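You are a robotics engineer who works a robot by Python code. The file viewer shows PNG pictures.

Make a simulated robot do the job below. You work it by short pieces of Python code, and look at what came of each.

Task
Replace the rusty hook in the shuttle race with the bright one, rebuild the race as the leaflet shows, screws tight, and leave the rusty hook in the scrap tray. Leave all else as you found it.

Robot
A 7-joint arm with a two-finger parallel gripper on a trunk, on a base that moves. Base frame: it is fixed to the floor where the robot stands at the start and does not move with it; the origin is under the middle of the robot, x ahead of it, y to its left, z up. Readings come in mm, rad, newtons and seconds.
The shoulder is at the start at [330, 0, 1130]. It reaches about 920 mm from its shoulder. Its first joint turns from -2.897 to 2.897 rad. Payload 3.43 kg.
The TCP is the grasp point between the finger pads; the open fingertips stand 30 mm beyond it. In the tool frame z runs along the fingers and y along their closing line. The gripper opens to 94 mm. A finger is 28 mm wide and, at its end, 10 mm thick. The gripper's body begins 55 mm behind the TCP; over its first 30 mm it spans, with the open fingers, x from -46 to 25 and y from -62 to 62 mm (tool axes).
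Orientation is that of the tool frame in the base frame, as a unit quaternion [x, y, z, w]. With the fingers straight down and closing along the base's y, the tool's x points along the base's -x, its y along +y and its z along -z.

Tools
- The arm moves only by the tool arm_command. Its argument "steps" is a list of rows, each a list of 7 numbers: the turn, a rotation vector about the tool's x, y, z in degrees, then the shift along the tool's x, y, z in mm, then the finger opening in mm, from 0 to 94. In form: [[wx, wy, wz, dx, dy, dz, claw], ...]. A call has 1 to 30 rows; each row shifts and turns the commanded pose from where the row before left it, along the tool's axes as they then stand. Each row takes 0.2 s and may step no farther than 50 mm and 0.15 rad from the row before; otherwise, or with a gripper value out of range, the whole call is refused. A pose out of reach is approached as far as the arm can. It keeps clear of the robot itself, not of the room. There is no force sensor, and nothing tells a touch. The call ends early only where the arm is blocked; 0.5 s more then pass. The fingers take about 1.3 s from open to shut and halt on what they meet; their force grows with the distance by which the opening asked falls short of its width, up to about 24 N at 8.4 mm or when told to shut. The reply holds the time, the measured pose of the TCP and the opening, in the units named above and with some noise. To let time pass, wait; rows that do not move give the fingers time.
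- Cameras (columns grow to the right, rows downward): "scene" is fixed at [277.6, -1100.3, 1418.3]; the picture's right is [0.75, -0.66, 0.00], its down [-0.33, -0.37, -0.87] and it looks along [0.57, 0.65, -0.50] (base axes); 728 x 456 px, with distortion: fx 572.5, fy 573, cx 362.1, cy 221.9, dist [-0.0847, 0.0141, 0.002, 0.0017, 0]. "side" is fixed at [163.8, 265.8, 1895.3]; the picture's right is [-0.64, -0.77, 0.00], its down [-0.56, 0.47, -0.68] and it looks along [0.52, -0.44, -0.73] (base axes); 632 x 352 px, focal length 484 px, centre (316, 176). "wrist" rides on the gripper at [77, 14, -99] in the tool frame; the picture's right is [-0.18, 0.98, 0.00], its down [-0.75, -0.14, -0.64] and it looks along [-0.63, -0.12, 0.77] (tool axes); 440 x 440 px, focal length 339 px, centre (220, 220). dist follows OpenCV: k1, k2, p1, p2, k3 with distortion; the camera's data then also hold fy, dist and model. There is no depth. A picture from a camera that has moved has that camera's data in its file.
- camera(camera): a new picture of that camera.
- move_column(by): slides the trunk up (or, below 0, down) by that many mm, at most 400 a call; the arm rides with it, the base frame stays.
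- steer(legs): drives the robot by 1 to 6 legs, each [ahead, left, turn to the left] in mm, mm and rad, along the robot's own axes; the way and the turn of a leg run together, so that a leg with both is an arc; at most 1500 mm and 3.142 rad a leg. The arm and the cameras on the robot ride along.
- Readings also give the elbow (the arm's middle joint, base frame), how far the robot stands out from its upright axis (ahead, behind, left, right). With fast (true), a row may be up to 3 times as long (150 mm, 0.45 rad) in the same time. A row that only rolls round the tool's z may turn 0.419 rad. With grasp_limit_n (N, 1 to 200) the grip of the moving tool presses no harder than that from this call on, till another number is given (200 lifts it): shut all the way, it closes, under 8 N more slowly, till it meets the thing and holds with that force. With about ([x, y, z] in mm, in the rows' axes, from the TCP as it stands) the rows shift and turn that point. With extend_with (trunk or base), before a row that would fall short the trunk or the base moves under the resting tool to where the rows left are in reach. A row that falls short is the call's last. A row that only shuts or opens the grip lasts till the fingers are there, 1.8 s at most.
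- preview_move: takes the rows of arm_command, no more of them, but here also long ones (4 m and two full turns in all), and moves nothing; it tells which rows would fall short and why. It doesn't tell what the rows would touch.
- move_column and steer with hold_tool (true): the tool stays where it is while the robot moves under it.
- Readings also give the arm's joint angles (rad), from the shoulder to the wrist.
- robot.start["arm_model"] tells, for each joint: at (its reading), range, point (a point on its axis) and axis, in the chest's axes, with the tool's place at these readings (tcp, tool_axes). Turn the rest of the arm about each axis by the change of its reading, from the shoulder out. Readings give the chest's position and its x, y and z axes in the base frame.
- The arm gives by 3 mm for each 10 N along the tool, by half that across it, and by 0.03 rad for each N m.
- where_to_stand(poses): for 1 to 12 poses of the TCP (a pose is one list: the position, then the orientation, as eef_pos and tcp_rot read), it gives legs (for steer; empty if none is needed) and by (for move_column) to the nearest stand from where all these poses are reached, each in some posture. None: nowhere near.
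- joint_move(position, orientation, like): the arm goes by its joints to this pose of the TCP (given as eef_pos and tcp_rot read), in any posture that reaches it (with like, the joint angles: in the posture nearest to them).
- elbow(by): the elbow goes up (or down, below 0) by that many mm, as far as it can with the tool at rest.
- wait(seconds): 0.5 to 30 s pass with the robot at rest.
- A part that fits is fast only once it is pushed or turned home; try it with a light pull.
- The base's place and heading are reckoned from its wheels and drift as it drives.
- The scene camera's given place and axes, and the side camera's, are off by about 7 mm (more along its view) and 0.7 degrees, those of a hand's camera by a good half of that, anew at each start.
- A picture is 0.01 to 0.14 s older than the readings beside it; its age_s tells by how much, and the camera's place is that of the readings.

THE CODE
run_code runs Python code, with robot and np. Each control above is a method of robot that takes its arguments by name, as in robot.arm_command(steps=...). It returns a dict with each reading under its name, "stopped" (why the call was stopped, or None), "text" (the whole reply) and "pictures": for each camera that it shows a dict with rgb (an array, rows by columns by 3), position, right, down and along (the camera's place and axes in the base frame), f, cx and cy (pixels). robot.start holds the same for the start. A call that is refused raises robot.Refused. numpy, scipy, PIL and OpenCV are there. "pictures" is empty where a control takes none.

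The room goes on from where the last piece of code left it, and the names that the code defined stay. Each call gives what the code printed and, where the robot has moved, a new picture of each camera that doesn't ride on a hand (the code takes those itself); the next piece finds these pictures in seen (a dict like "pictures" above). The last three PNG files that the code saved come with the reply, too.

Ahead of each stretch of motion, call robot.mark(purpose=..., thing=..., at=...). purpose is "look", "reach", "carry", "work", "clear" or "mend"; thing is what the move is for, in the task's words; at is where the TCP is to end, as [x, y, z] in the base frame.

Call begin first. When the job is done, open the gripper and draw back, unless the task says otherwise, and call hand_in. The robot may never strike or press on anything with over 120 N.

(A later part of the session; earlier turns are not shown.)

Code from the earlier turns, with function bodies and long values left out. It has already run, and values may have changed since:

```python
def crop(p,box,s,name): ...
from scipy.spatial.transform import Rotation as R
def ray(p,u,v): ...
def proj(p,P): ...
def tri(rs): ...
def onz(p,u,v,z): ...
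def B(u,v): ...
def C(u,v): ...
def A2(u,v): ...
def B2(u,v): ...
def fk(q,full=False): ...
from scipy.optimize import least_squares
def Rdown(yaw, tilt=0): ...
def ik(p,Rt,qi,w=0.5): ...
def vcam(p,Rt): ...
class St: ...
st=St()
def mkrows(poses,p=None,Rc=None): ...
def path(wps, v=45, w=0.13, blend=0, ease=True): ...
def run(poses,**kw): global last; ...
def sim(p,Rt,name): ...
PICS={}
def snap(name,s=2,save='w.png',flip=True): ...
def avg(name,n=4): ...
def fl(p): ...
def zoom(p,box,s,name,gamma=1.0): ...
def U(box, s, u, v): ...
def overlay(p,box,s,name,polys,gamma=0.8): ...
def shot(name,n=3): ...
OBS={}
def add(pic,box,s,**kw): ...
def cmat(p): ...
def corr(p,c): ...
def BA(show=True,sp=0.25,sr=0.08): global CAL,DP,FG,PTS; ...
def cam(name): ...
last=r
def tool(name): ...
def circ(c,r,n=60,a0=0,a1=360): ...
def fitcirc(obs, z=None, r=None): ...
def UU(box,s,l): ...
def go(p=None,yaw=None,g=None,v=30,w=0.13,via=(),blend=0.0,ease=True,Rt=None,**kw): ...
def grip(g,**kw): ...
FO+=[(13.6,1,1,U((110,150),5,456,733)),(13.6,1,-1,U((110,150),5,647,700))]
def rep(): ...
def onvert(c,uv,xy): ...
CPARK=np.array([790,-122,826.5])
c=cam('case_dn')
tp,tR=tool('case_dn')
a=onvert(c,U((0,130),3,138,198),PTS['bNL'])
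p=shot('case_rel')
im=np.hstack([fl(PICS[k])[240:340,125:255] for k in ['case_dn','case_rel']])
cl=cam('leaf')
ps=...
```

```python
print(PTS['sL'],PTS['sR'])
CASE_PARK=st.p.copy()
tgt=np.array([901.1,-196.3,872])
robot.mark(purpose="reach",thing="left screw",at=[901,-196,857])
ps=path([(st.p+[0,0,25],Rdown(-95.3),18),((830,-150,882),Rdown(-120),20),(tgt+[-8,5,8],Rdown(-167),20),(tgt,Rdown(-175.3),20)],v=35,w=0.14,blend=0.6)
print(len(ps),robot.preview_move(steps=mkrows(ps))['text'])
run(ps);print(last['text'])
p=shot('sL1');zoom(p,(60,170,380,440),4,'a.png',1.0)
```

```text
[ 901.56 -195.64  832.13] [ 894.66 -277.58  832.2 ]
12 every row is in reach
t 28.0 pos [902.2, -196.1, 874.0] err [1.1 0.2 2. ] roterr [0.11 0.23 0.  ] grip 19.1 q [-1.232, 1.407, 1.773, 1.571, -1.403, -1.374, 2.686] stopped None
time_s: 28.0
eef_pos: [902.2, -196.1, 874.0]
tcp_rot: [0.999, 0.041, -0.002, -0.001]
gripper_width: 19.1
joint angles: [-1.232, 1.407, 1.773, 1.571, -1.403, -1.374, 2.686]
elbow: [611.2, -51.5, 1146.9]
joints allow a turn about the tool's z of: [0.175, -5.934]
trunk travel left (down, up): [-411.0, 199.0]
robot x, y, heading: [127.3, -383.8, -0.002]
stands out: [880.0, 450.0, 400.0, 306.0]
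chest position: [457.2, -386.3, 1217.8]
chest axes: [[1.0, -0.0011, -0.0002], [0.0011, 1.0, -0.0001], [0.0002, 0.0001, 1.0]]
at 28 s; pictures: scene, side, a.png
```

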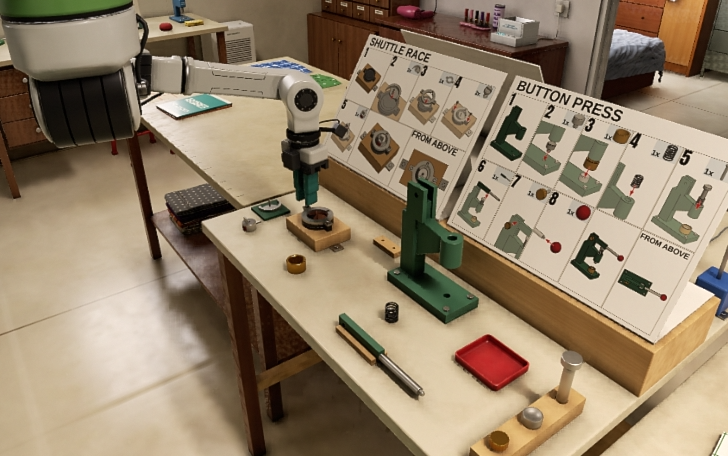

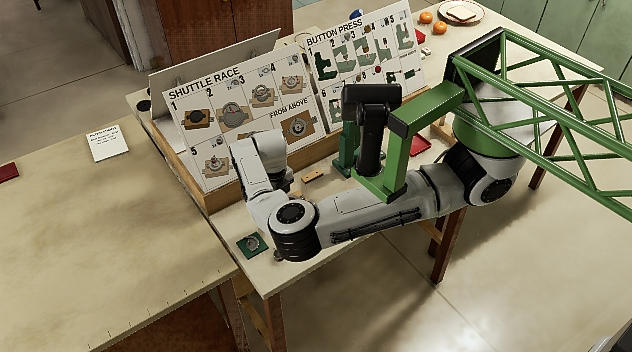

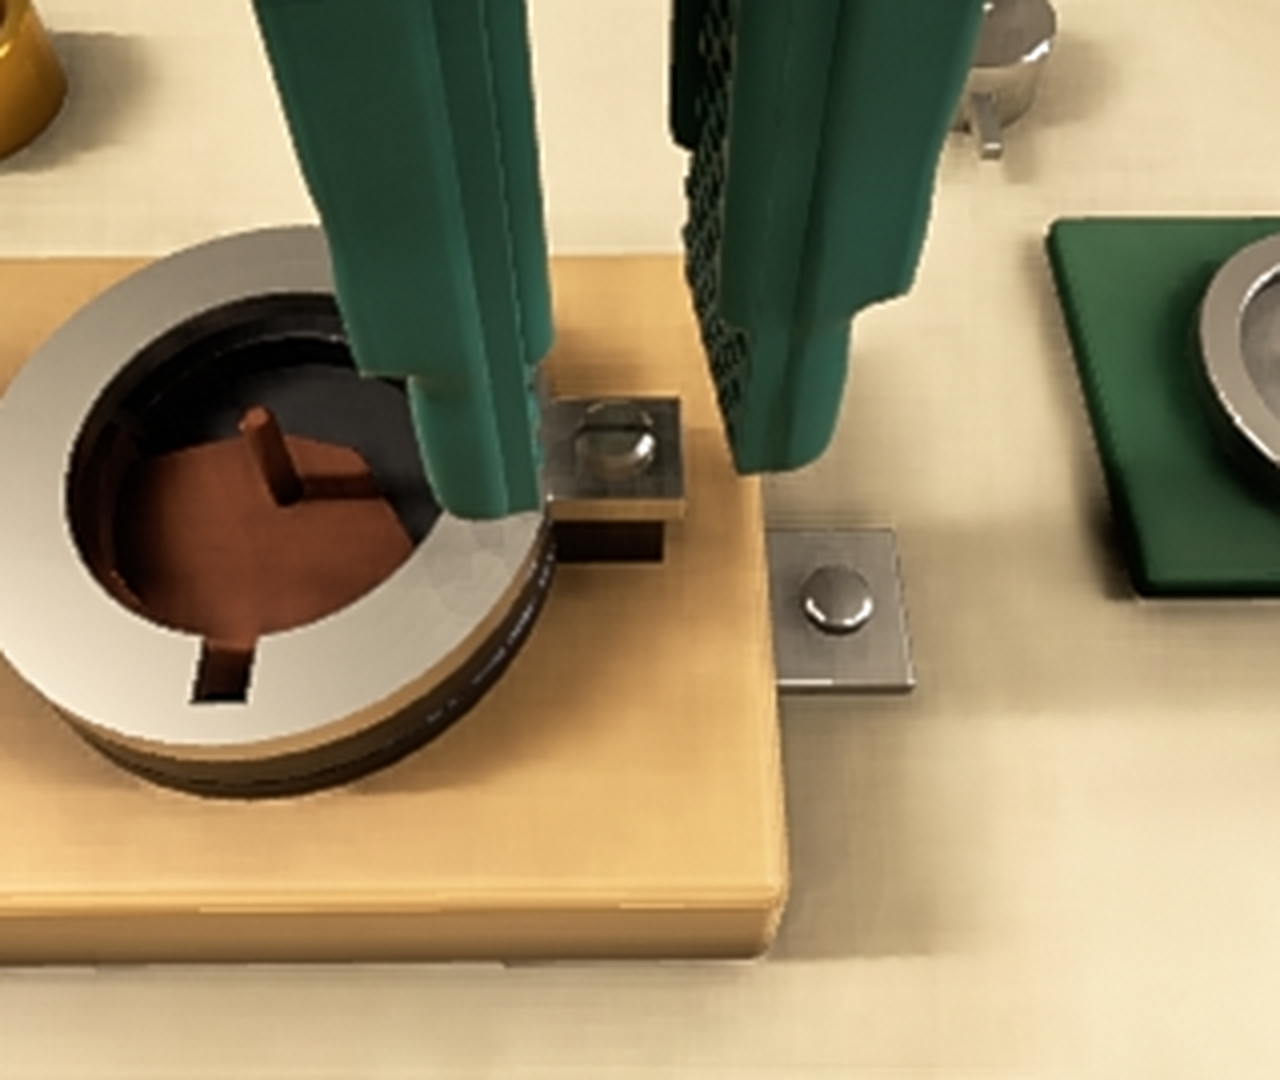

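```python
add('sL1',(60,170),4,Lno=(682,398),Lfo=(685,498),Lfr=(548,500),nL=(246,702),nR=(192,703),sL=(616,427),bFL=(788,897))
FO+=[(19.1,1,1,U((60,170),4,541,511)),(19.1,1,-1,U((60,170),4,737,473))]
BA(show=False,sp=0.9,sr=0.15);rep()
def intool(n,P):
    tp,tR=tool(n);return tR.inv().apply(np.array(P)-tp)
for k in ['sL','Lfo','Lno']: print(k,PTS[k],intool('sL1',PTS[k]))
zr=PTS['Lfo'][2]
overlay(cam('sL1'),(180,255,250,320),14,'a.png',[(circ(PTS['sL'],4.7),(255,0,0)),(circ([*PTS['sL'][:2],zr],4.7),(0,255,0)),(np.array([PTS[k] for k in ['Lnr','Lno','Lfo','Lfr']]),(0,0,255))])
print('ring thickness',onvert(cam('sL1'),U((60,170),4,683,519),PTS['Lfo']))
RC=np.mean([PTS[k] for k in ['Lfo','Lno','Rfo','Rno']],0)
print('stud',RC,onvert(cam('sL1'),U((60,170),4,256,416),RC),onvert(cam('sL1'),U((60,170),4,289,494),RC))
```

```text
cal [-3.58 -3.61  0.5  -0.09  0.17 -0.37] sd [0.5  0.65 0.59 0.24 0.19 0.14 0.17 0.13] finger [13.77  1.09] rms 0.6937516888963968
case_in [ 891.07 -236.68  866.68] true-cmd [0.39 0.53 1.78] [ 0.04  0.14 -0.16] true-read [0.67 0.22 0.18] dp [-0.11 -0.06  0.82  0.07 -0.06 -0.05]
case_up [ 891.67 -236.33  900.7 ] true-cmd [0.99 0.88 0.8 ] [-0.11  0.   -0.18] true-read [1.07 2.17 1.  ] dp [ 0.46  0.33 -0.38 -0.07  0.02  0.03]
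r1 [ 892.55 -249.66  937.46] true-cmd [-0.45  0.34  2.46] [ 0.09 -0.25  0.02] true-read [-0.75  0.24  0.66] dp [ 0.87 -0.02 -0.94  0.01  0.22 -0.02]
r2 [ 896.25 -233.29  903.76] true-cmd [1.25 1.71 1.76] [ 0.06  0.11 -0.28] true-read [ 0.35  2.01 -0.54] dp [ 0.07 -0.42  0.51 -0.01 -0.    0.12]
r3 [ 890.16 -237.21  866.99] true-cmd [0.24 0.64 1.79] [-0.07  0.02 -0.17] true-read [ 0.66  1.39 -0.31] dp [ 0.33 -0.13 -0.03 -0.02  0.03 -0.02]
sL1 [ 902.29 -194.99  873.05] true-cmd [1.19 1.31 1.05] [ 0.07  0.13 -0.02] true-read [ 0.09  1.11 -0.95] dp [ 0.43  0.32  0.   -0.04  0.03  0.02]
sL [ 901.66 -195.47  832.27] [-0.58  0.49 40.78]
Lfo [ 909.06 -187.8   827.55] [ 7.43 -6.54 45.49]
Lno [ 895.66 -186.75  827.57] [-5.84 -8.68 45.51]
ring thickness [ 909.02 -188.03  822.28]
stud [ 898.06 -236.38  827.56] [ 898.05 -236.35  835.08] [ 898.   -236.23  816.33]
at 28 s; pictures: a.png
```

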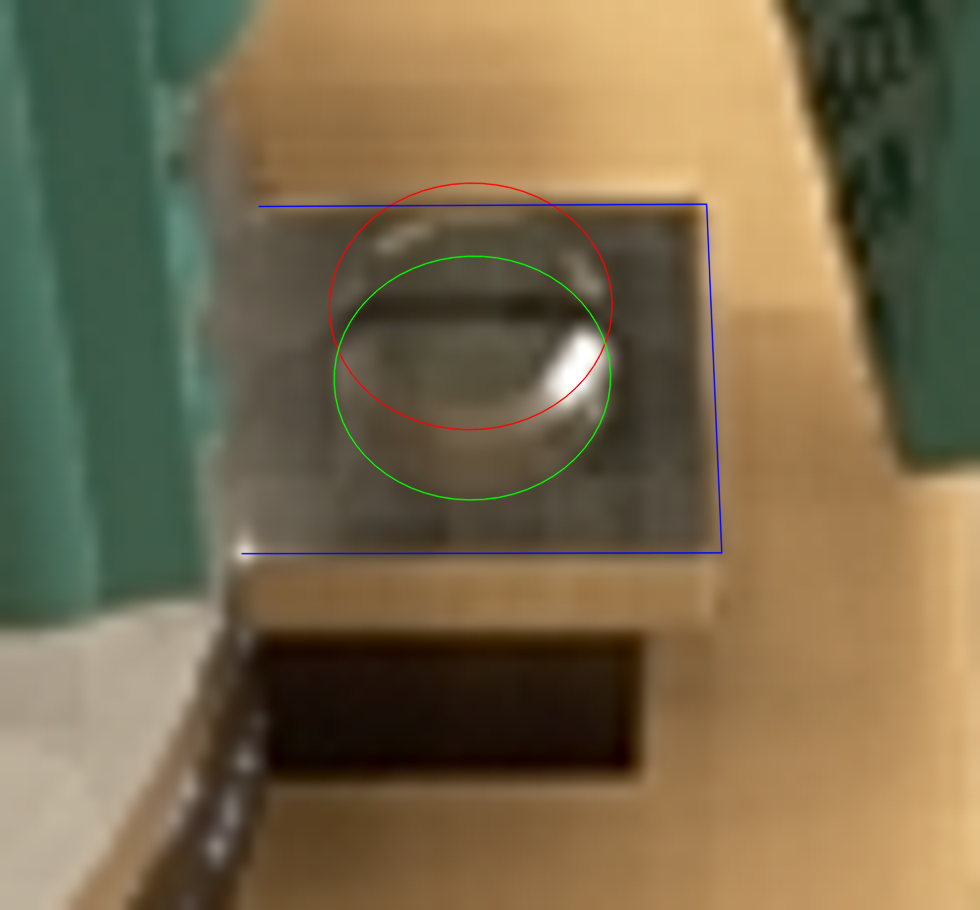

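```python
tgt=st.p+st.R.apply([-0.5,0.45,15.2]);print(tgt)
robot.mark(purpose="reach",thing="left screw",at=tgt.round().tolist())
run([(tgt+[0,0,z],st.R,g) for z,g in ((10,18),(4,16),(1,15),(0,15))])
p=shot('sL2');zoom(p,(100,200,300,380),6,'a.png',0.8)
from scipy import ndimage as ndi
def locate(name,box,s,sp=1.0,sr=0.15,**kw):
    # pose of one picture from known points
    p=PICS[name];P=np.array([PTS[k] for k in kw]);uv=np.array([U(box,s,*v) for v in kw.values()])
    f=lambda d: np.r_[((proj(corr(p,CAL+d),P)-uv)/0.4).ravel(),(d-[.3,0,0,0,0,0])/[sp,sp,sp,sr,sr,sr]]
    r=least_squares(f,np.zeros(6));DP[name]=r.x;tp,tR=tool(name)
    print(name,'true',tp,'true-cmd',tp-p['cp'],(tR*p['cR'].inv()).as_rotvec(degrees=True),'res px',np.round(r.fun[:-6]*0.4,1))
```

```text
[ 900.64 -196.79  856.8 ]
t 29.1 pos [901.3, -197.1, 858.7] err [ 0.66 -0.31  1.9 ] roterr [-0.    0.11  0.  ] grip 14.6 q [-1.23, 1.384, 1.787, 1.559, -1.384, -1.358, 2.69] stopped None
at 29 s; pictures: scene, side, a.png
```

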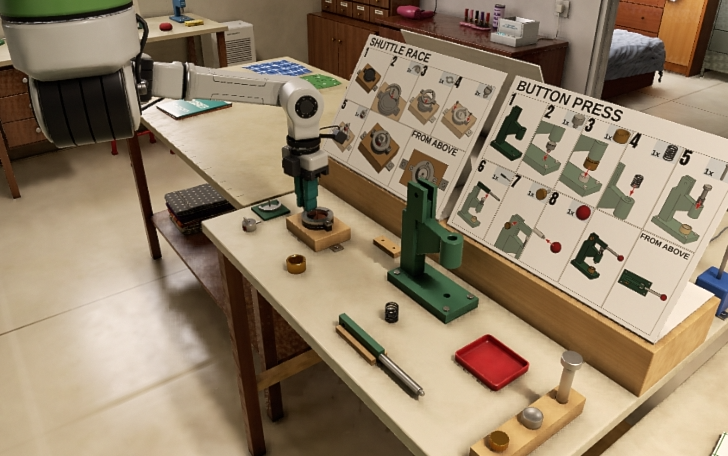

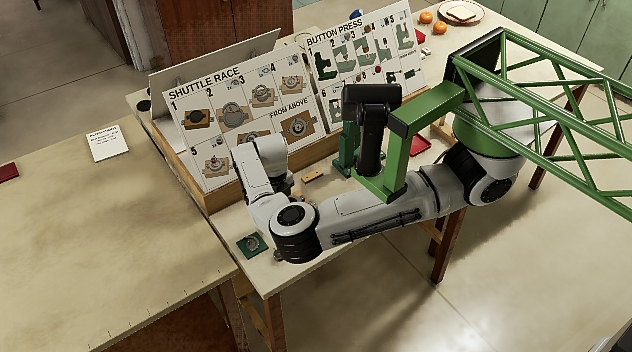

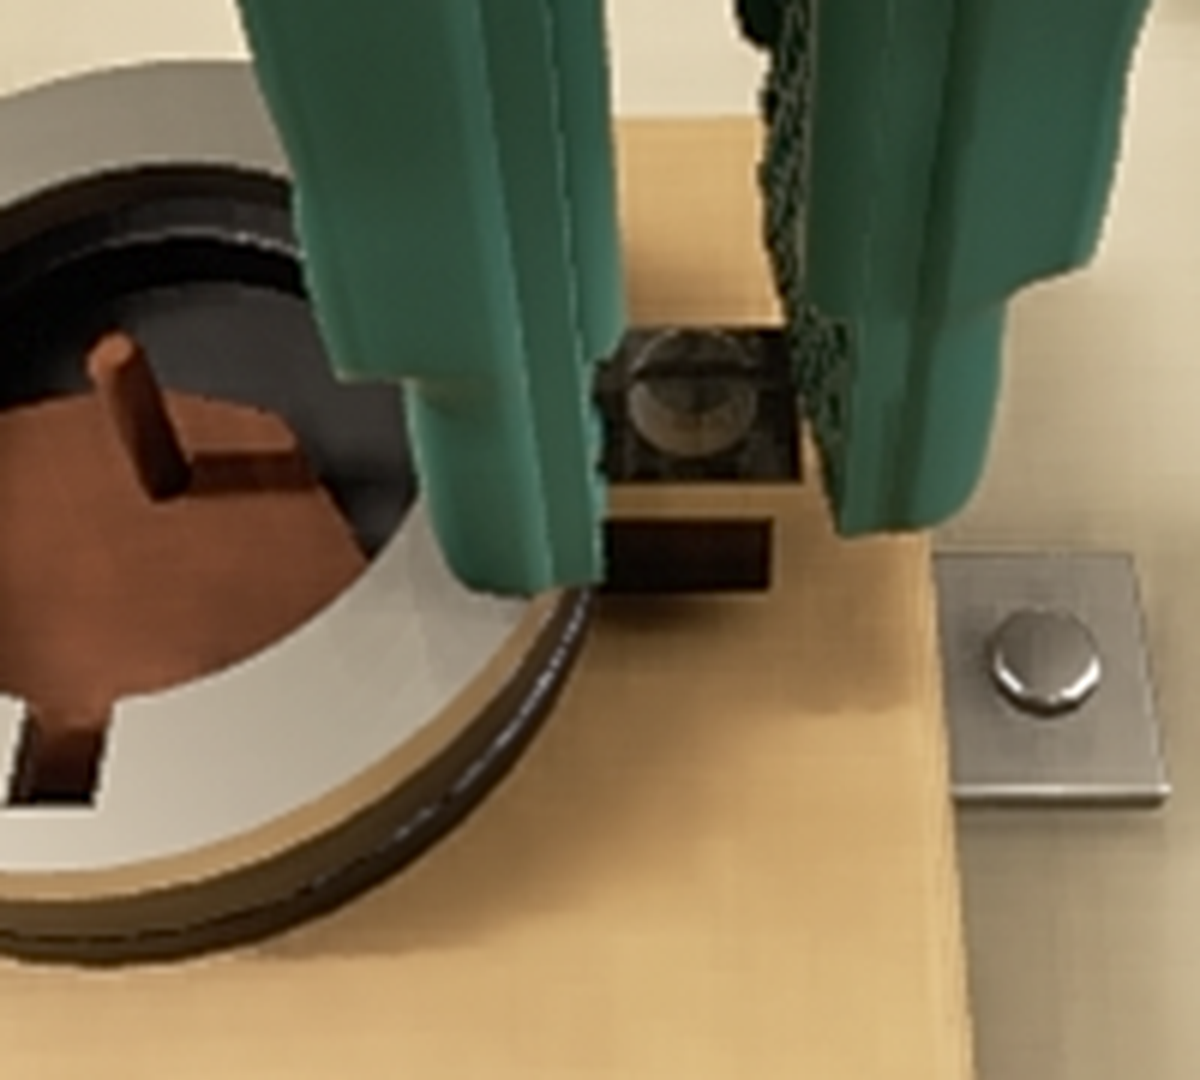

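```python
locate('sL2',(100,200),6,Lfo=(803,481),nL=(95,805),nR=(6,806),sL=(690,373))
d=intool('sL2',PTS['sL']);print(d,intool('sL2',PTS['Lfo']))
def turn(y0,y1,dz=0,step=20,g=None):
    n=int(np.ceil(abs(y1-y0)/step));w=np.r_[0.5,np.ones(n-1),0.5];s=np.cumsum(w)/w.sum();p0=st.p.copy()
    return [(p0+[0,0,dz*t],Rdown(y0+(y1-y0)*t),st.g if g is None else g) for t in s]
print(robot.preview_move(steps=mkrows(turn(-175.3,135,0.8)))['text'])
if np.abs(d[:2]).max()<0.7:
    grip(0);p=shot('sL3');zoom(p,(150,220,280,320),8,'a.png',0.7)
```

```text
sL2 true [ 901.96 -195.56  859.96] true-cmd [1.32 1.23 3.16] [-0.05  0.16  0.07] res px [-0.1 -0.5  0.3  0.  -0.3  0.1  0.2  0.4]
[-0.21 -0.13 27.69] [ 7.82 -7.16 32.37]
every row is in reach
t 29.9 pos [901.3, -196.7, 858.7] err [0.66 0.09 1.9 ] roterr [-0.    0.11  0.  ] grip 7.9 q [-1.232, 1.384, 1.785, 1.559, -1.382, -1.358, 2.691] stopped None
at 30 s; pictures: scene, side, a.png
```

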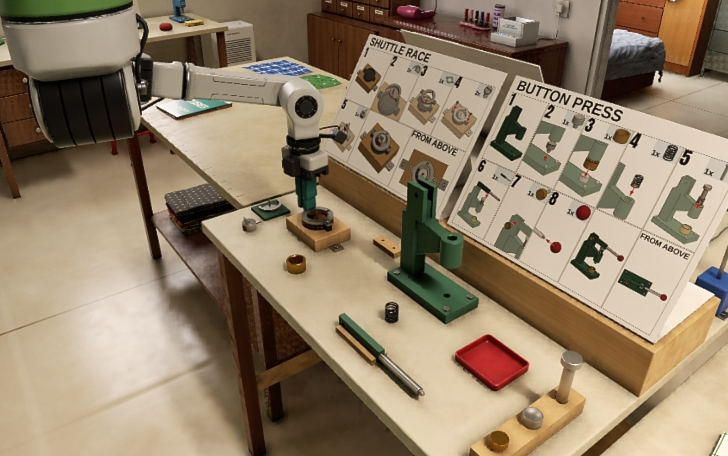

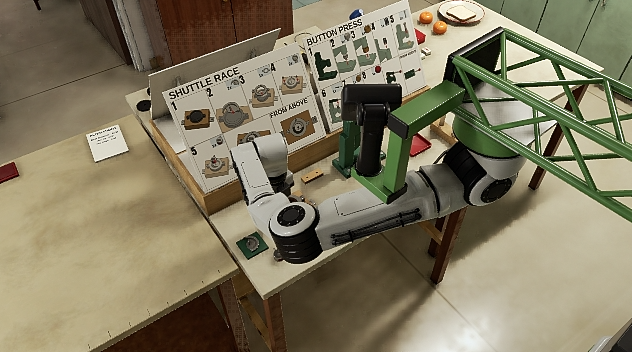

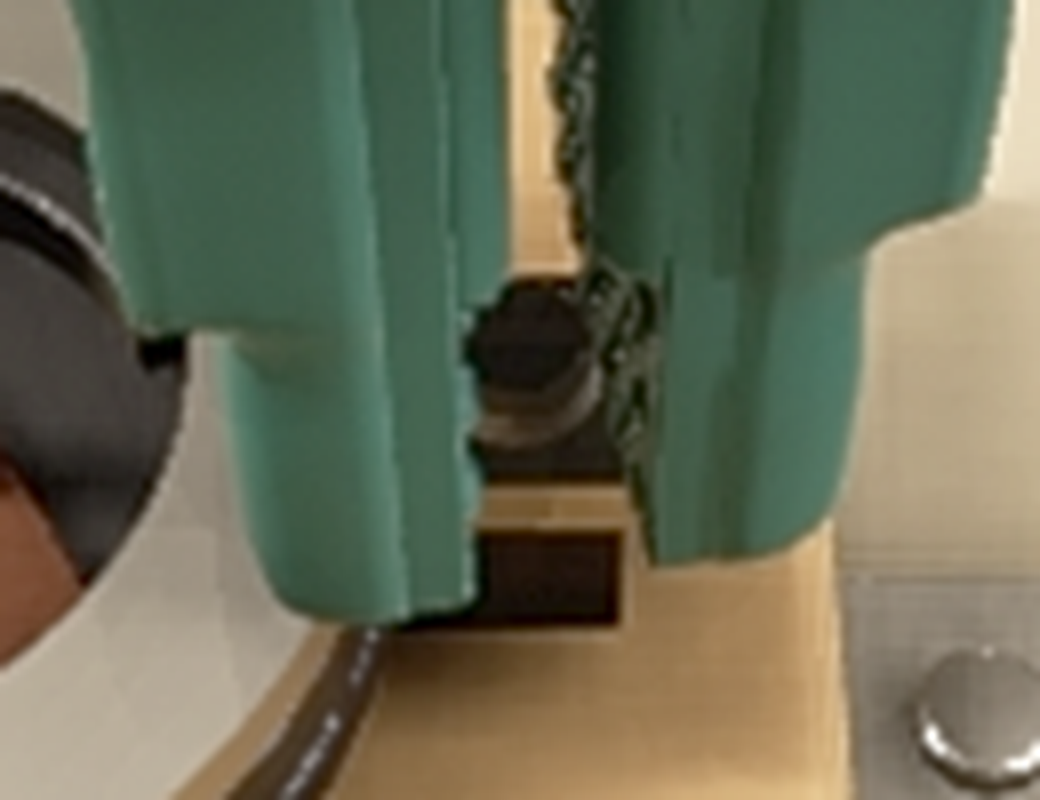

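```python
# edge model of the ring top in the race's frame
yawR=np.arctan2(*( (PTS['Lfo']+PTS['Lno']-PTS['Rfo']-PTS['Rno'])[:2]))*-1;print(np.degrees(yawR))
def ringpts(par):
    ro,ri,w,L,nw,nd=par;P=[];N=[];K=[]
    for a in np.radians(np.arange(0,360,4)):
        n=np.array([np.cos(a),np.sin(a)])
        if abs(ro*n[0])>w+2: P.append(ro*n);N.append(n);K.append(0)
        if not(n[0]>0 and abs(ri*n[1])<nw+2): P.append(ri*n);N.append(-n);K.append(1)
    for s in (1,-1):
        for e in (1,-1):
            for y in np.linspace(36,48,7): P.append([e*w,s*y]);N.append([e,0]);K.append(2)
        for x in np.linspace(-5,5,6): P.append([x,s*L]);N.append([0,s]);K.append(3)
        for x in np.linspace(25,29,3): P.append([x,s*nw]);N.append([0,-s]);K.append(4)
    for y in (-1.5,0,1.5): P.append([nd,y]);N.append([-1,0]);K.append(5)
    return np.array(P,float),np.array(N,float),np.array(K)
RP=np.array([34.3,23.0,6.75,49.6,2.8,30.4])
def toW(P,c,yaw,vec=False):
    Q=np.c_[P,np.zeros(len(P))] if P.shape[1]==2 else P
    Q=R.from_euler('z',yaw).apply(Q);return Q if vec else Q+c
def fingermask(p):
    im=p['rgb'].astype(float);m=(im[...,1]>im[...,0]*1.15+4)&(im[...,2]>im[...,0]*1.02)
    m=ndi.binary_opening(m,iterations=1);return ndi.binary_dilation(ndi.binary_fill_holes(m),iterations=4)
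def edges(p,c,Pw,Nw,rng=2.0,thr=5,mask=None):
    uv=proj(c,Pw);t=proj(c,Pw+0.1*np.cross([0,0,1],Nw))-uv;t/=np.linalg.norm(t,axis=1)[:,None];n=np.stack([-t[:,1],t[:,0]],1)
    m=fingermask(p) if mask is None else mask;s=np.arange(-rng-0.5,rng+0.51,0.1);out=np.full(uv.shape,np.nan);im=p['rgb'].astype(float)
    ims=[ndi.spline_filter(im[...,k]) for k in range(3)]
    for i in range(len(uv)):
        u,v=uv[i]
        if not(4<u<436 and 4<v<436) or m[int(v),int(u)]: continue
        pr=np.mean([[ndi.map_coordinates(I,[v-0.5+s*n[i,1]+j*t[i,1],u-0.5+s*n[i,0]+j*t[i,0]],order=3,prefilter=False) for I in ims] for j in (-1,0,1)],0)
        g=np.linalg.norm(pr[:,10:]-pr[:,:-10],axis=0)/1.732;ss=s[5:-5];k=np.argmax(g*np.exp(-0.5*(ss/(1.2*rng))**2))
        if g[k]>thr and 0<k<len(g)-1: out[i]=uv[i]+ss[k]*n[i]
    return out,n
def fitring(name,c0=None,yaw=None,show=None,free=False):
    p=PICS[name];c0=RC if c0 is None else c0;yaw=yawR if yaw is None else yaw;d=DP.get(name,np.array([.3,0,0,0,0,0])).copy();par=RP.copy()
    for rng in (3,1.5,1.2):
        P,N,K=ringpts(par);e,n=edges(p,corr(p,CAL+d),toW(P,c0,yaw),toW(N,c0,yaw,True),rng);ok=~np.isnan(e[:,0])
        def f(x):
            Q=P+N*(x[6:]*[1,-1,1,1,-1,-1])[K][:,None]
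            return np.r_[((proj(corr(p,CAL+x[:6]),toW(Q,c0,yaw))-e)*n).sum(1)[ok]/0.4,(x[:6]-[.3,0,0,0,0,0])/[1.5,1.5,1.5,.15,.15,.15],x[6:]/(0.3 if free else 1e-3)]
        s=least_squares(f,np.r_[d,np.zeros(6)],loss='cauchy',f_scale=1.5);d=s.x[:6]
    DP[name]=d;tp,tR=tool(name);sdv=np.sqrt(np.diag(np.linalg.inv(s.jac.T@s.jac)))[:3]
    print(name,'n',ok.sum(),'med',np.median(np.abs(s.fun[:ok.sum()])*0.4).round(2),'true',tp,'true-cmd',tp-p['cp'],'true-read',tp-p['tcp'],(tR*p['cR'].inv()).as_rotvec(degrees=True),'sd',sdv,s.x[6:] if free else '')
for n in ['r1','r2','r3','case_in','case_up','sL1','sL2','sL3']: fitring(n)
for n in ['r1','r2','sL1','sL2']: fitring(n,free=True);fitring(n)
P,N,K=ringpts(RP)
overlay(cam('sL2'),(20,190,300,400),5,'a.png',[(a[None],(255,0,0)) for a in toW(P,RC,yawR)])
```

```text
-5.003903659864872
r1 n 206 med 0.1 true [ 892.95 -249.37  937.17] true-cmd [-0.05  0.63  2.17] true-read [-0.35  0.53  0.37] [ 0.01 -0.13 -0.14] sd [0.52 0.61 0.18] 
r2 n 177 med 0.19 true [ 896.36 -233.13  903.57] true-cmd [1.36 1.87 1.57] true-read [ 0.46  2.17 -0.73] [-0.11  0.22 -0.22] sd [0.4  0.68 0.14] 
r3 n 132 med 0.2 true [ 889.98 -237.45  866.27] true-cmd [0.07 0.39 1.07] true-read [ 0.48  1.15 -1.03] [ 0.04  0.05 -0.17] sd [0.3  0.37 0.12] 
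case_in n 136 med 0.2 true [ 890.93 -236.63  866.25] true-cmd [0.25 0.58 1.35] true-read [ 0.53  0.27 -0.25] [ 0.03  0.06 -0.15] sd [0.31 0.39 0.13] 
case_up n 140 med 0.19 true [ 891.67 -236.26  900.68] true-cmd [0.99 0.95 0.78] true-read [1.07 2.24 0.98] [-0.02  0.03 -0.13] sd [0.4  0.44 0.17] 
sL1 n 160 med 0.1 true [ 902.33 -194.57  873.29] true-cmd [1.23 1.73 1.29] true-read [ 0.13  1.53 -0.71] [ 0.05 -0.07 -0.16] sd [0.33 0.43 0.2 ] 
sL2 n 159 med 0.1 true [ 901.6  -195.33  859.37] true-cmd [0.96 1.46 2.57] true-read [0.3  1.77 0.67] [-0.07 -0.19  0.  ] sd [0.28 0.4  0.18] 
sL3 n 162 med 0.11 true [ 901.56 -195.16  858.83] true-cmd [0.92 1.63 2.03] true-read [0.26 1.54 0.13] [-0.12  0.1   0.04] sd [0.29 0.32 0.18] 
r1 n 206 med 0.09 true [ 892.63 -249.33  937.36] true-cmd [-0.37  0.67  2.36] true-read [-0.67  0.57  0.56] [-0.01 -0.24 -0.15] sd [0.52 0.57 0.91] [ 0.07  0.05  0.04 -0.19  0.14 -0.06]
r1 n 206 med 0.1 true [ 892.94 -249.38  937.17] true-cmd [-0.06  0.62  2.17] true-read [-0.36  0.52  0.37] [ 0.02 -0.13 -0.14] sd [0.52 0.61 0.18] 
r2 n 177 med 0.1 true [ 896.39 -233.06  904.18] true-cmd [1.39 1.94 2.18] true-read [ 0.49  2.24 -0.12] [ 0.05  0.19 -0.24] sd [0.4  0.47 0.76] [ 0.2  -0.   -0.04  0.01  0.01 -0.22]
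r2 n 177 med 0.11 true [ 896.35 -233.13  903.57] true-cmd [1.35 1.87 1.57] true-read [ 0.45  2.17 -0.73] [-0.11  0.22 -0.23] sd [0.4  0.68 0.14] 
sL1 n 162 med 0.07 true [ 902.63 -194.55  873.53] true-cmd [1.53 1.75 1.53] true-read [ 0.43  1.55 -0.47] [ 0.04  0.09 -0.14] sd [0.36 0.36 0.71] [ 0.11  0.1   0.08 -0.13  0.07 -0.2 ]
sL1 n 160 med 0.1 true [ 902.33 -194.57  873.29] true-cmd [1.23 1.73 1.29] true-read [ 0.13  1.53 -0.71] [ 0.06 -0.07 -0.16] sd [0.33 0.44 0.2 ] 
sL2 n 159 med 0.07 true [ 901.96 -195.39  859.6 ] true-cmd [1.32 1.4  2.8 ] true-read [0.66 1.71 0.9 ] [0.01 0.15 0.03] sd [0.31 0.32 0.64] [ 0.14  0.13  0.2  -0.11  0.11 -0.03]
sL2 n 160 med 0.1 true [ 901.6  -195.33  859.36] true-cmd [0.96 1.46 2.56] true-read [0.3  1.77 0.66] [-0.08 -0.19  0.  ] sd [0.28 0.4  0.18]
at 30 s; pictures: a.png
```

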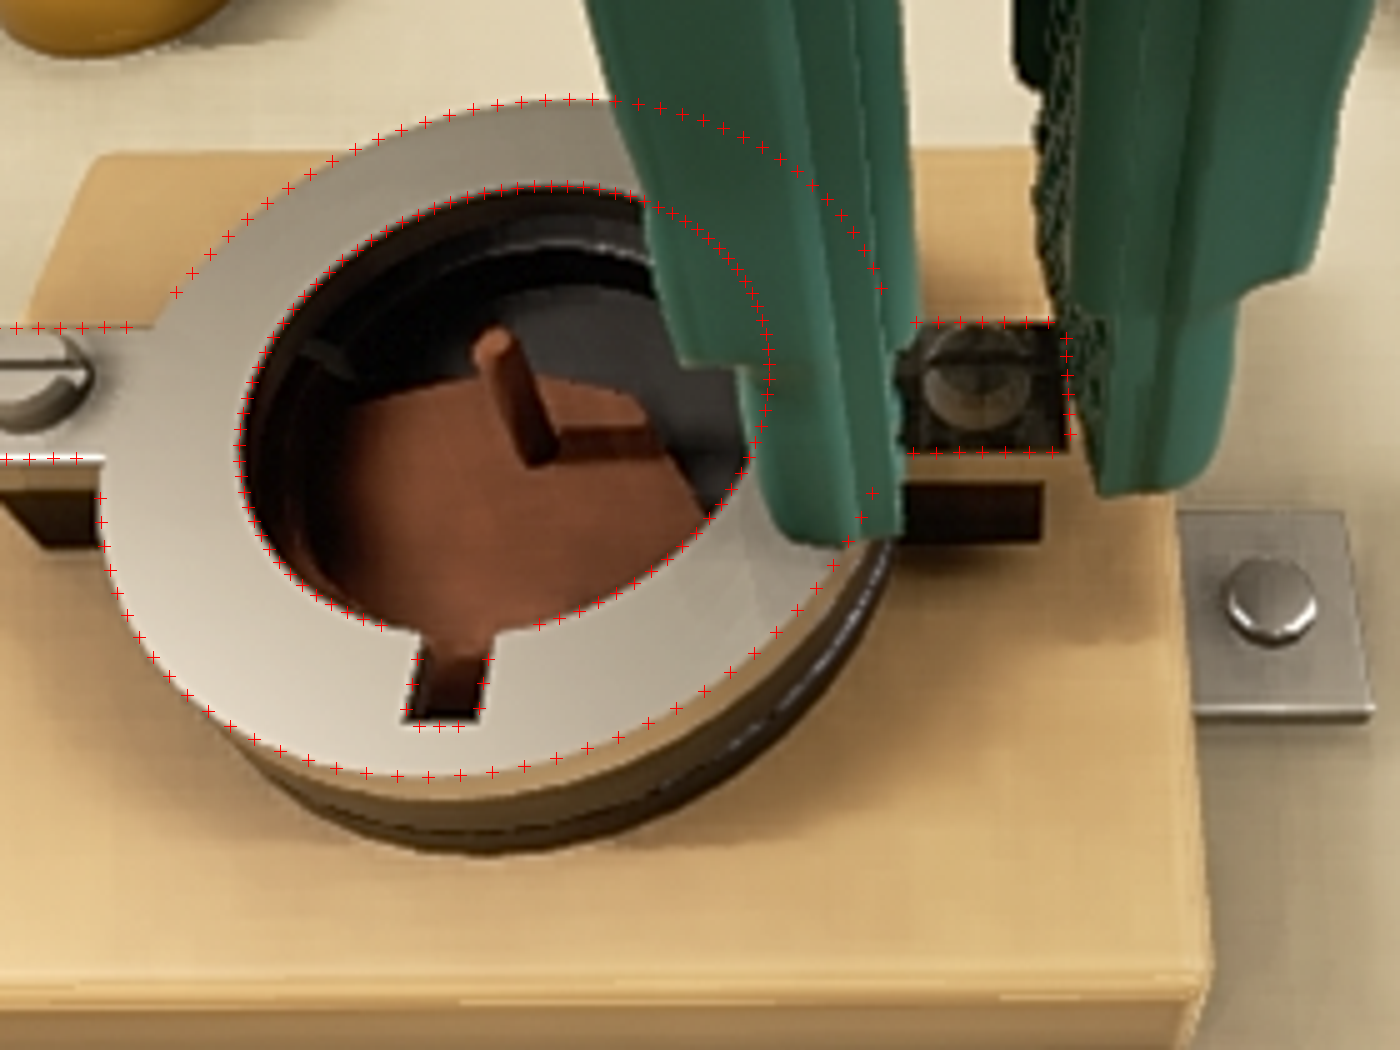

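```python
RP=np.array([34.42,22.95,6.83,49.5,2.72,30.5])
SLP=st.p.copy()
robot.mark(purpose="work",thing="left screw",at=st.p.round().tolist())
run(turn(-175.3,135,0,20));print(last['text'])
p=shot('sL4');fitring('sL4');zoom(p,(150,220,280,320),8,'a.png',0.7);zoom(p,(0,130,440,440),3,'b.png',0.8)
```

```text
t 33.8 pos [900.9, -197.2, 859.3] err [ 0.26 -0.41  2.5 ] roterr [ 0.29 -0.49  0.08] grip 7.9 q [-1.251, 0.923, 1.267, 1.611, -0.901, -1.831, -2.524] stopped None
time_s: 33.8
eef_pos: [900.9, -197.2, 859.3]
tcp_rot: [0.924, -0.382, 0.003, -0.004]
gripper_width: 7.9
joint angles: [-1.251, 0.923, 1.267, 1.611, -0.901, -1.831, -2.524]
elbow: [585.1, -109.1, 1000.0]
joints allow a turn about the tool's z of: [5.585, -0.524]
trunk travel left (down, up): [-411.0, 199.0]
robot x, y, heading: [127.3, -383.8, -0.002]
stands out: [840.0, 450.0, 352.0, 306.0]
chest position: [456.4, -385.5, 1216.6]
chest axes: [[1.0, -0.0011, -0.0001], [0.0011, 1.0, -0.0001], [0.0001, 0.0001, 1.0]]
sL4 n 160 med 0.28 true [ 901.59 -195.1   859.25] true-cmd [0.96 1.69 2.45] true-read [ 0.69  2.1  -0.05] [0.01 0.03 0.2 ] sd [0.54 0.32 0.2 ]
at 34 s; pictures: scene, side, a.png, b.png
```

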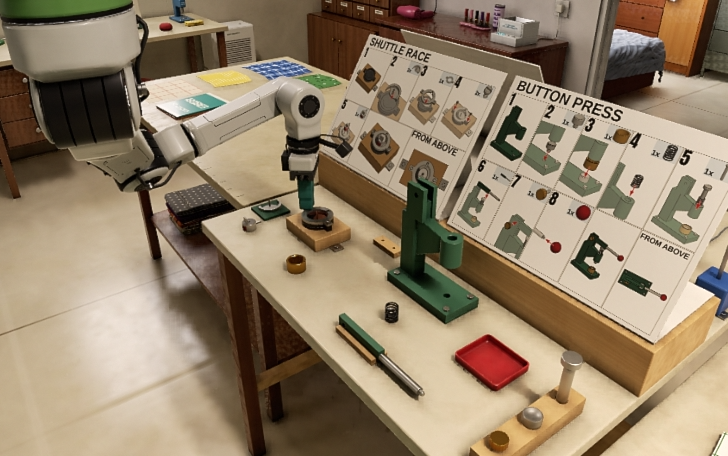

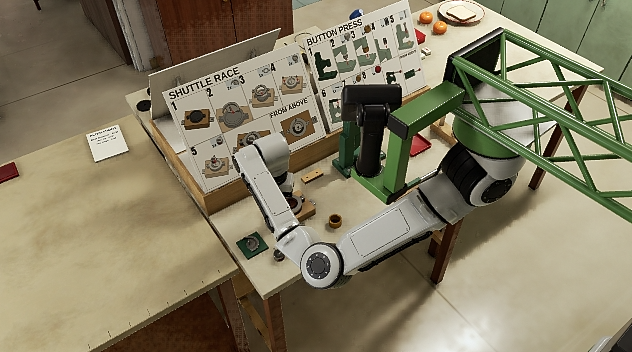

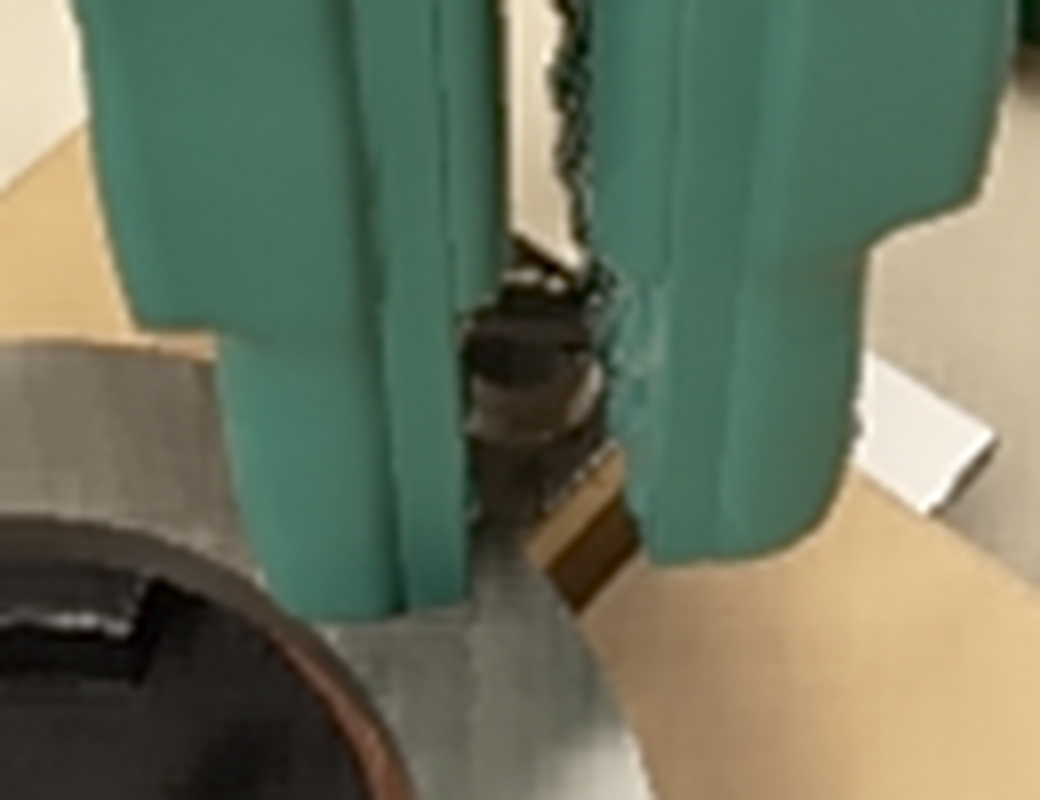

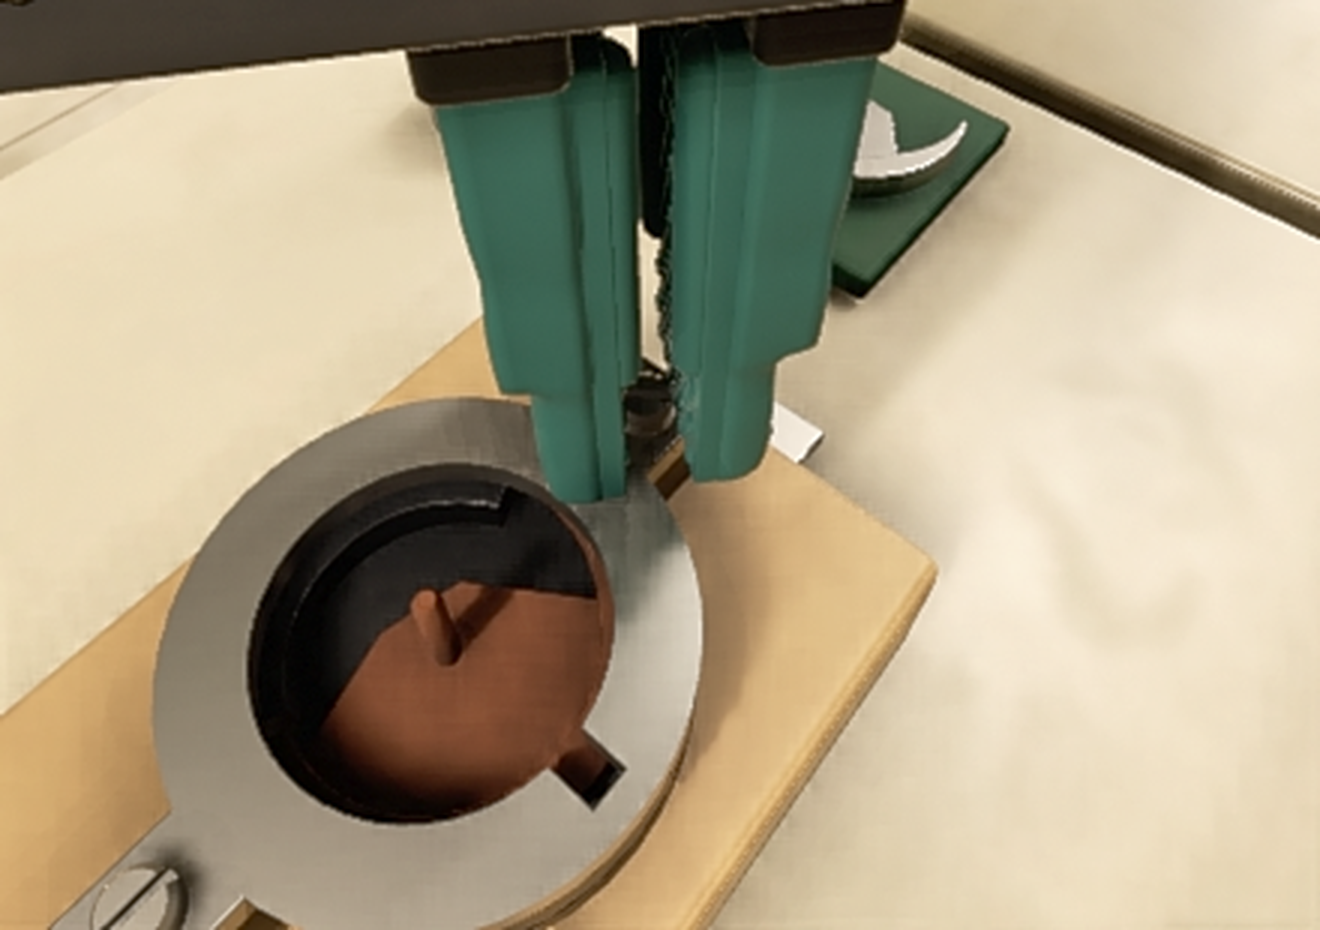

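```python
robot.mark(purpose="work",thing="left screw",at=(SLP+[0,0,3.5]).round().tolist())
run([(SLP+[0,0,z],st.R,0) for z in (1.8,3.5)])
p=shot('sL5');fitring('sL5')
def pair(names,box=(185,235,250,305),s=10,name='a.png',gamma=0.6):
    im=np.hstack([(255*(fl(PICS[k])/255.)**gamma).astype('u1')[box[1]:box[3],box[0]:box[2]] for k in names]);crop(im,(0,0,im.shape[1],im.shape[0]),s,name)
pair(['sL3','sL4','sL5'],s=7)
```

```text
t 34.3 pos [901.0, -197.2, 859.2] err [ 0.36 -0.41 -1.1 ] roterr [ 0.34 -0.39  0.23] grip 7.9 q [-1.25, 0.923, 1.267, 1.611, -0.901, -1.834, -2.524] stopped None
sL5 n 160 med 0.27 true [ 901.7  -195.05  859.06] true-cmd [ 1.06  1.73 -1.24] true-read [ 0.7   2.15 -0.14] [-0.03  0.28  0.32] sd [0.54 0.32 0.21]
at 34 s; pictures: scene, side, a.png
```

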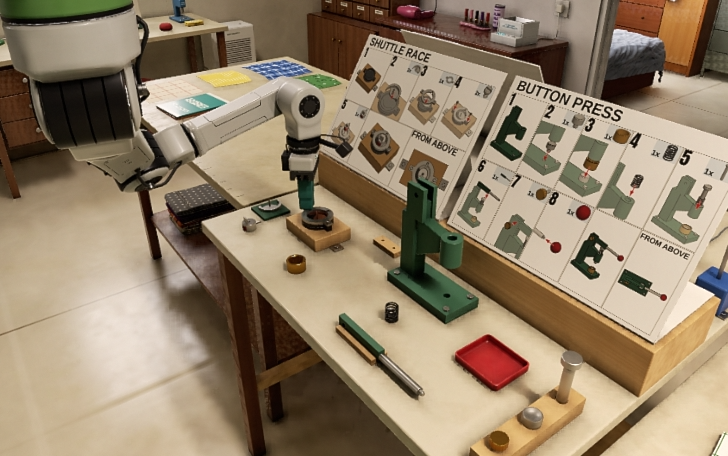

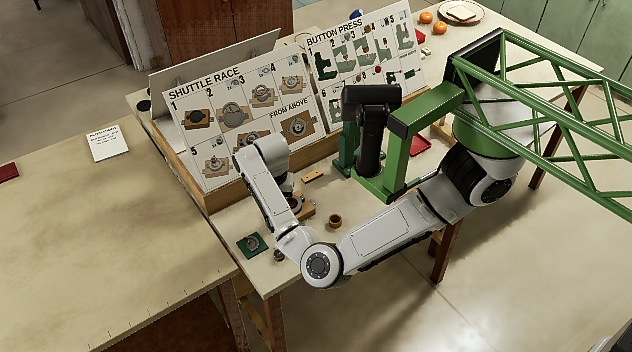

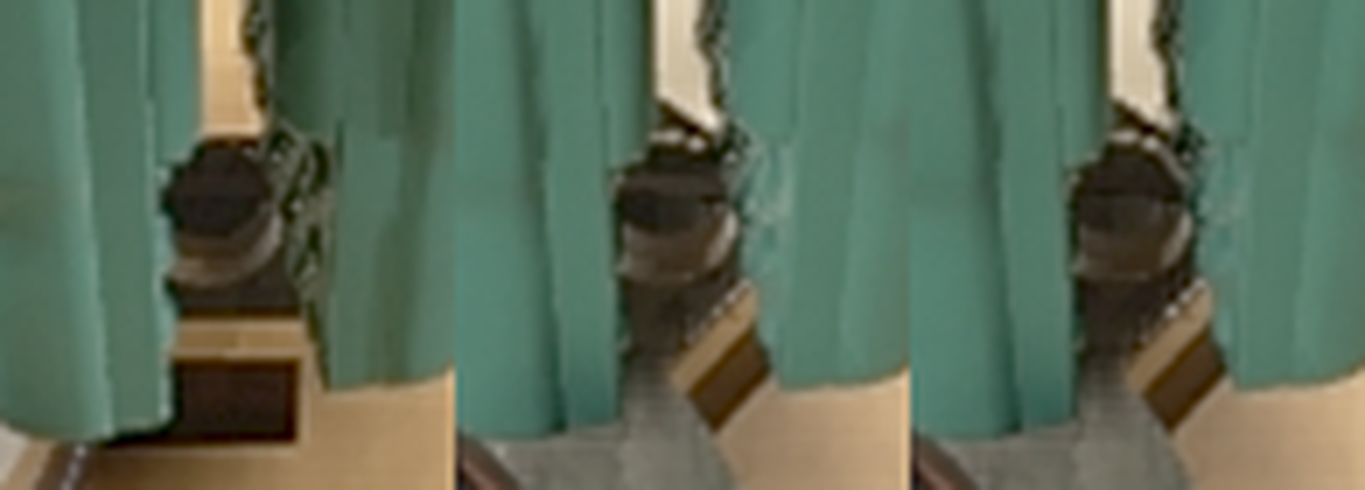

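```python
robot.mark(purpose="work",thing="left screw",at=(SLP+[0,0,0.6]).round().tolist())
P1=SLP+[0,0,0.8]
run([(P1,st.R,0),(P1,st.R,15)])
run(turn(135,-175.3,0,22));print(last['elbow'])
p=shot('sL6');fitring('sL6');pair(['sL2','sL6'],s=10)
```

```text
t 35.2 pos [900.6, -196.6, 859.2] err [-0.04  0.19  1.6 ] roterr [-0.   -0.    0.18] grip 15.1 q [-1.248, 0.922, 1.264, 1.604, -0.904, -1.834, -2.522] stopped None
t 38.9 pos [900.5, -197.2, 859.1] err [-0.14 -0.41  1.5 ] roterr [ 0.12 -0.11 -0.34] grip 15.0 q [-1.229, 1.403, 1.798, 1.566, -1.398, -1.346, 2.688] stopped None
[613.1, -54.9, 1143.4]
sL6 n 161 med 0.2 true [ 902.1  -195.99  859.56] true-cmd [1.46 0.8  1.96] true-read [1.6  1.21 0.46] [ 0.14 -0.21 -0.41] sd [0.3  0.38 0.19]
at 39 s; pictures: scene, side, a.png
```

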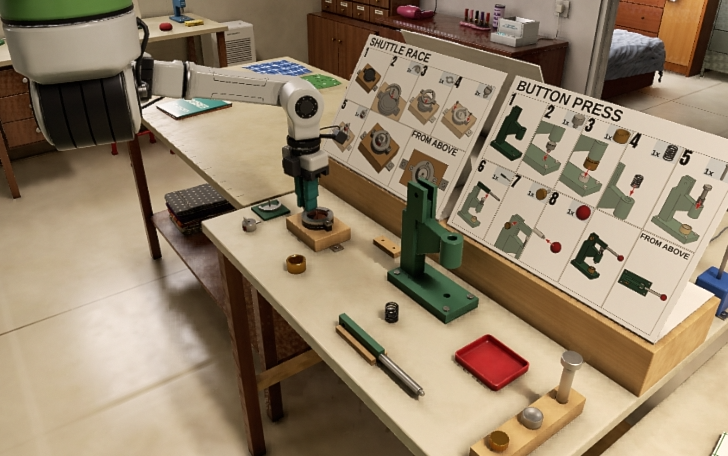

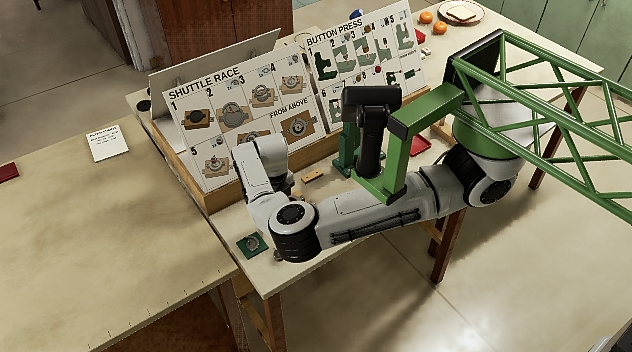

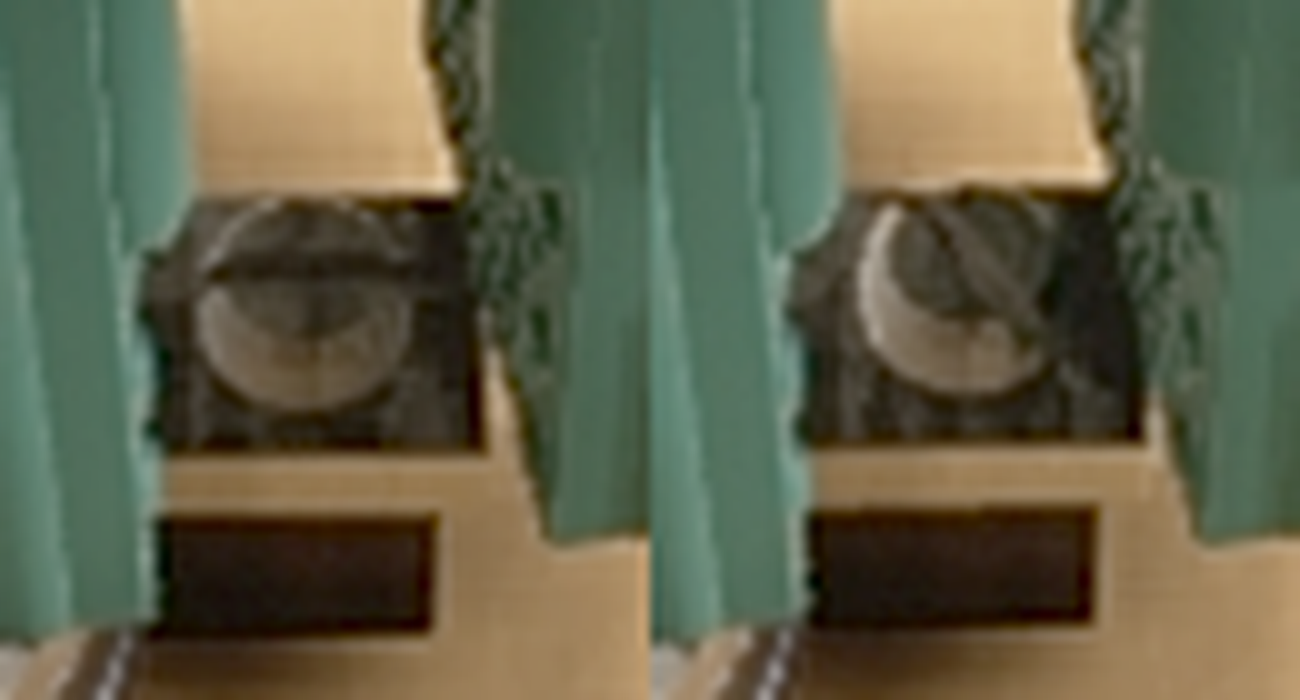

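```python
robot.mark(purpose="work",thing="left screw",at=(P1+[0,0,3]).round().tolist())
def rolls(p,y0,y1,g,step=20):
    n=int(np.ceil(abs(y1-y0)/step));w=np.r_[0.5,np.ones(n-1),0.5];s=np.cumsum(w)/w.sum()
    return [(np.array(p,float),Rdown(y0+(y1-y0)*t),g) for t in s]
run([(P1,st.R,0),(P1+[0,0,3],st.R,0)]+rolls(P1+[0,0,3],-175.3,135,0));print(last['elbow'])
p=shot('sL7');fitring('sL7');pair(['sL5','sL7'],s=10)
```

```text
t 43.5 pos [900.1, -196.1, 860.3] err [-0.54  0.69 -0.3 ] roterr [0.13 0.32 0.08] grip 8.0 q [-1.248, 0.949, 1.29, 1.597, -0.934, -1.82, -2.536] stopped None
[586.9, -106.9, 1006.6]
sL7 n 154 med 0.29 true [ 901.59 -194.84  860.19] true-cmd [ 0.96  1.95 -0.41] true-read [ 1.49  1.26 -0.11] [-0.07  0.48  0.03] sd [0.48 0.31 0.18]
at 43 s; pictures: scene, side, a.png
```

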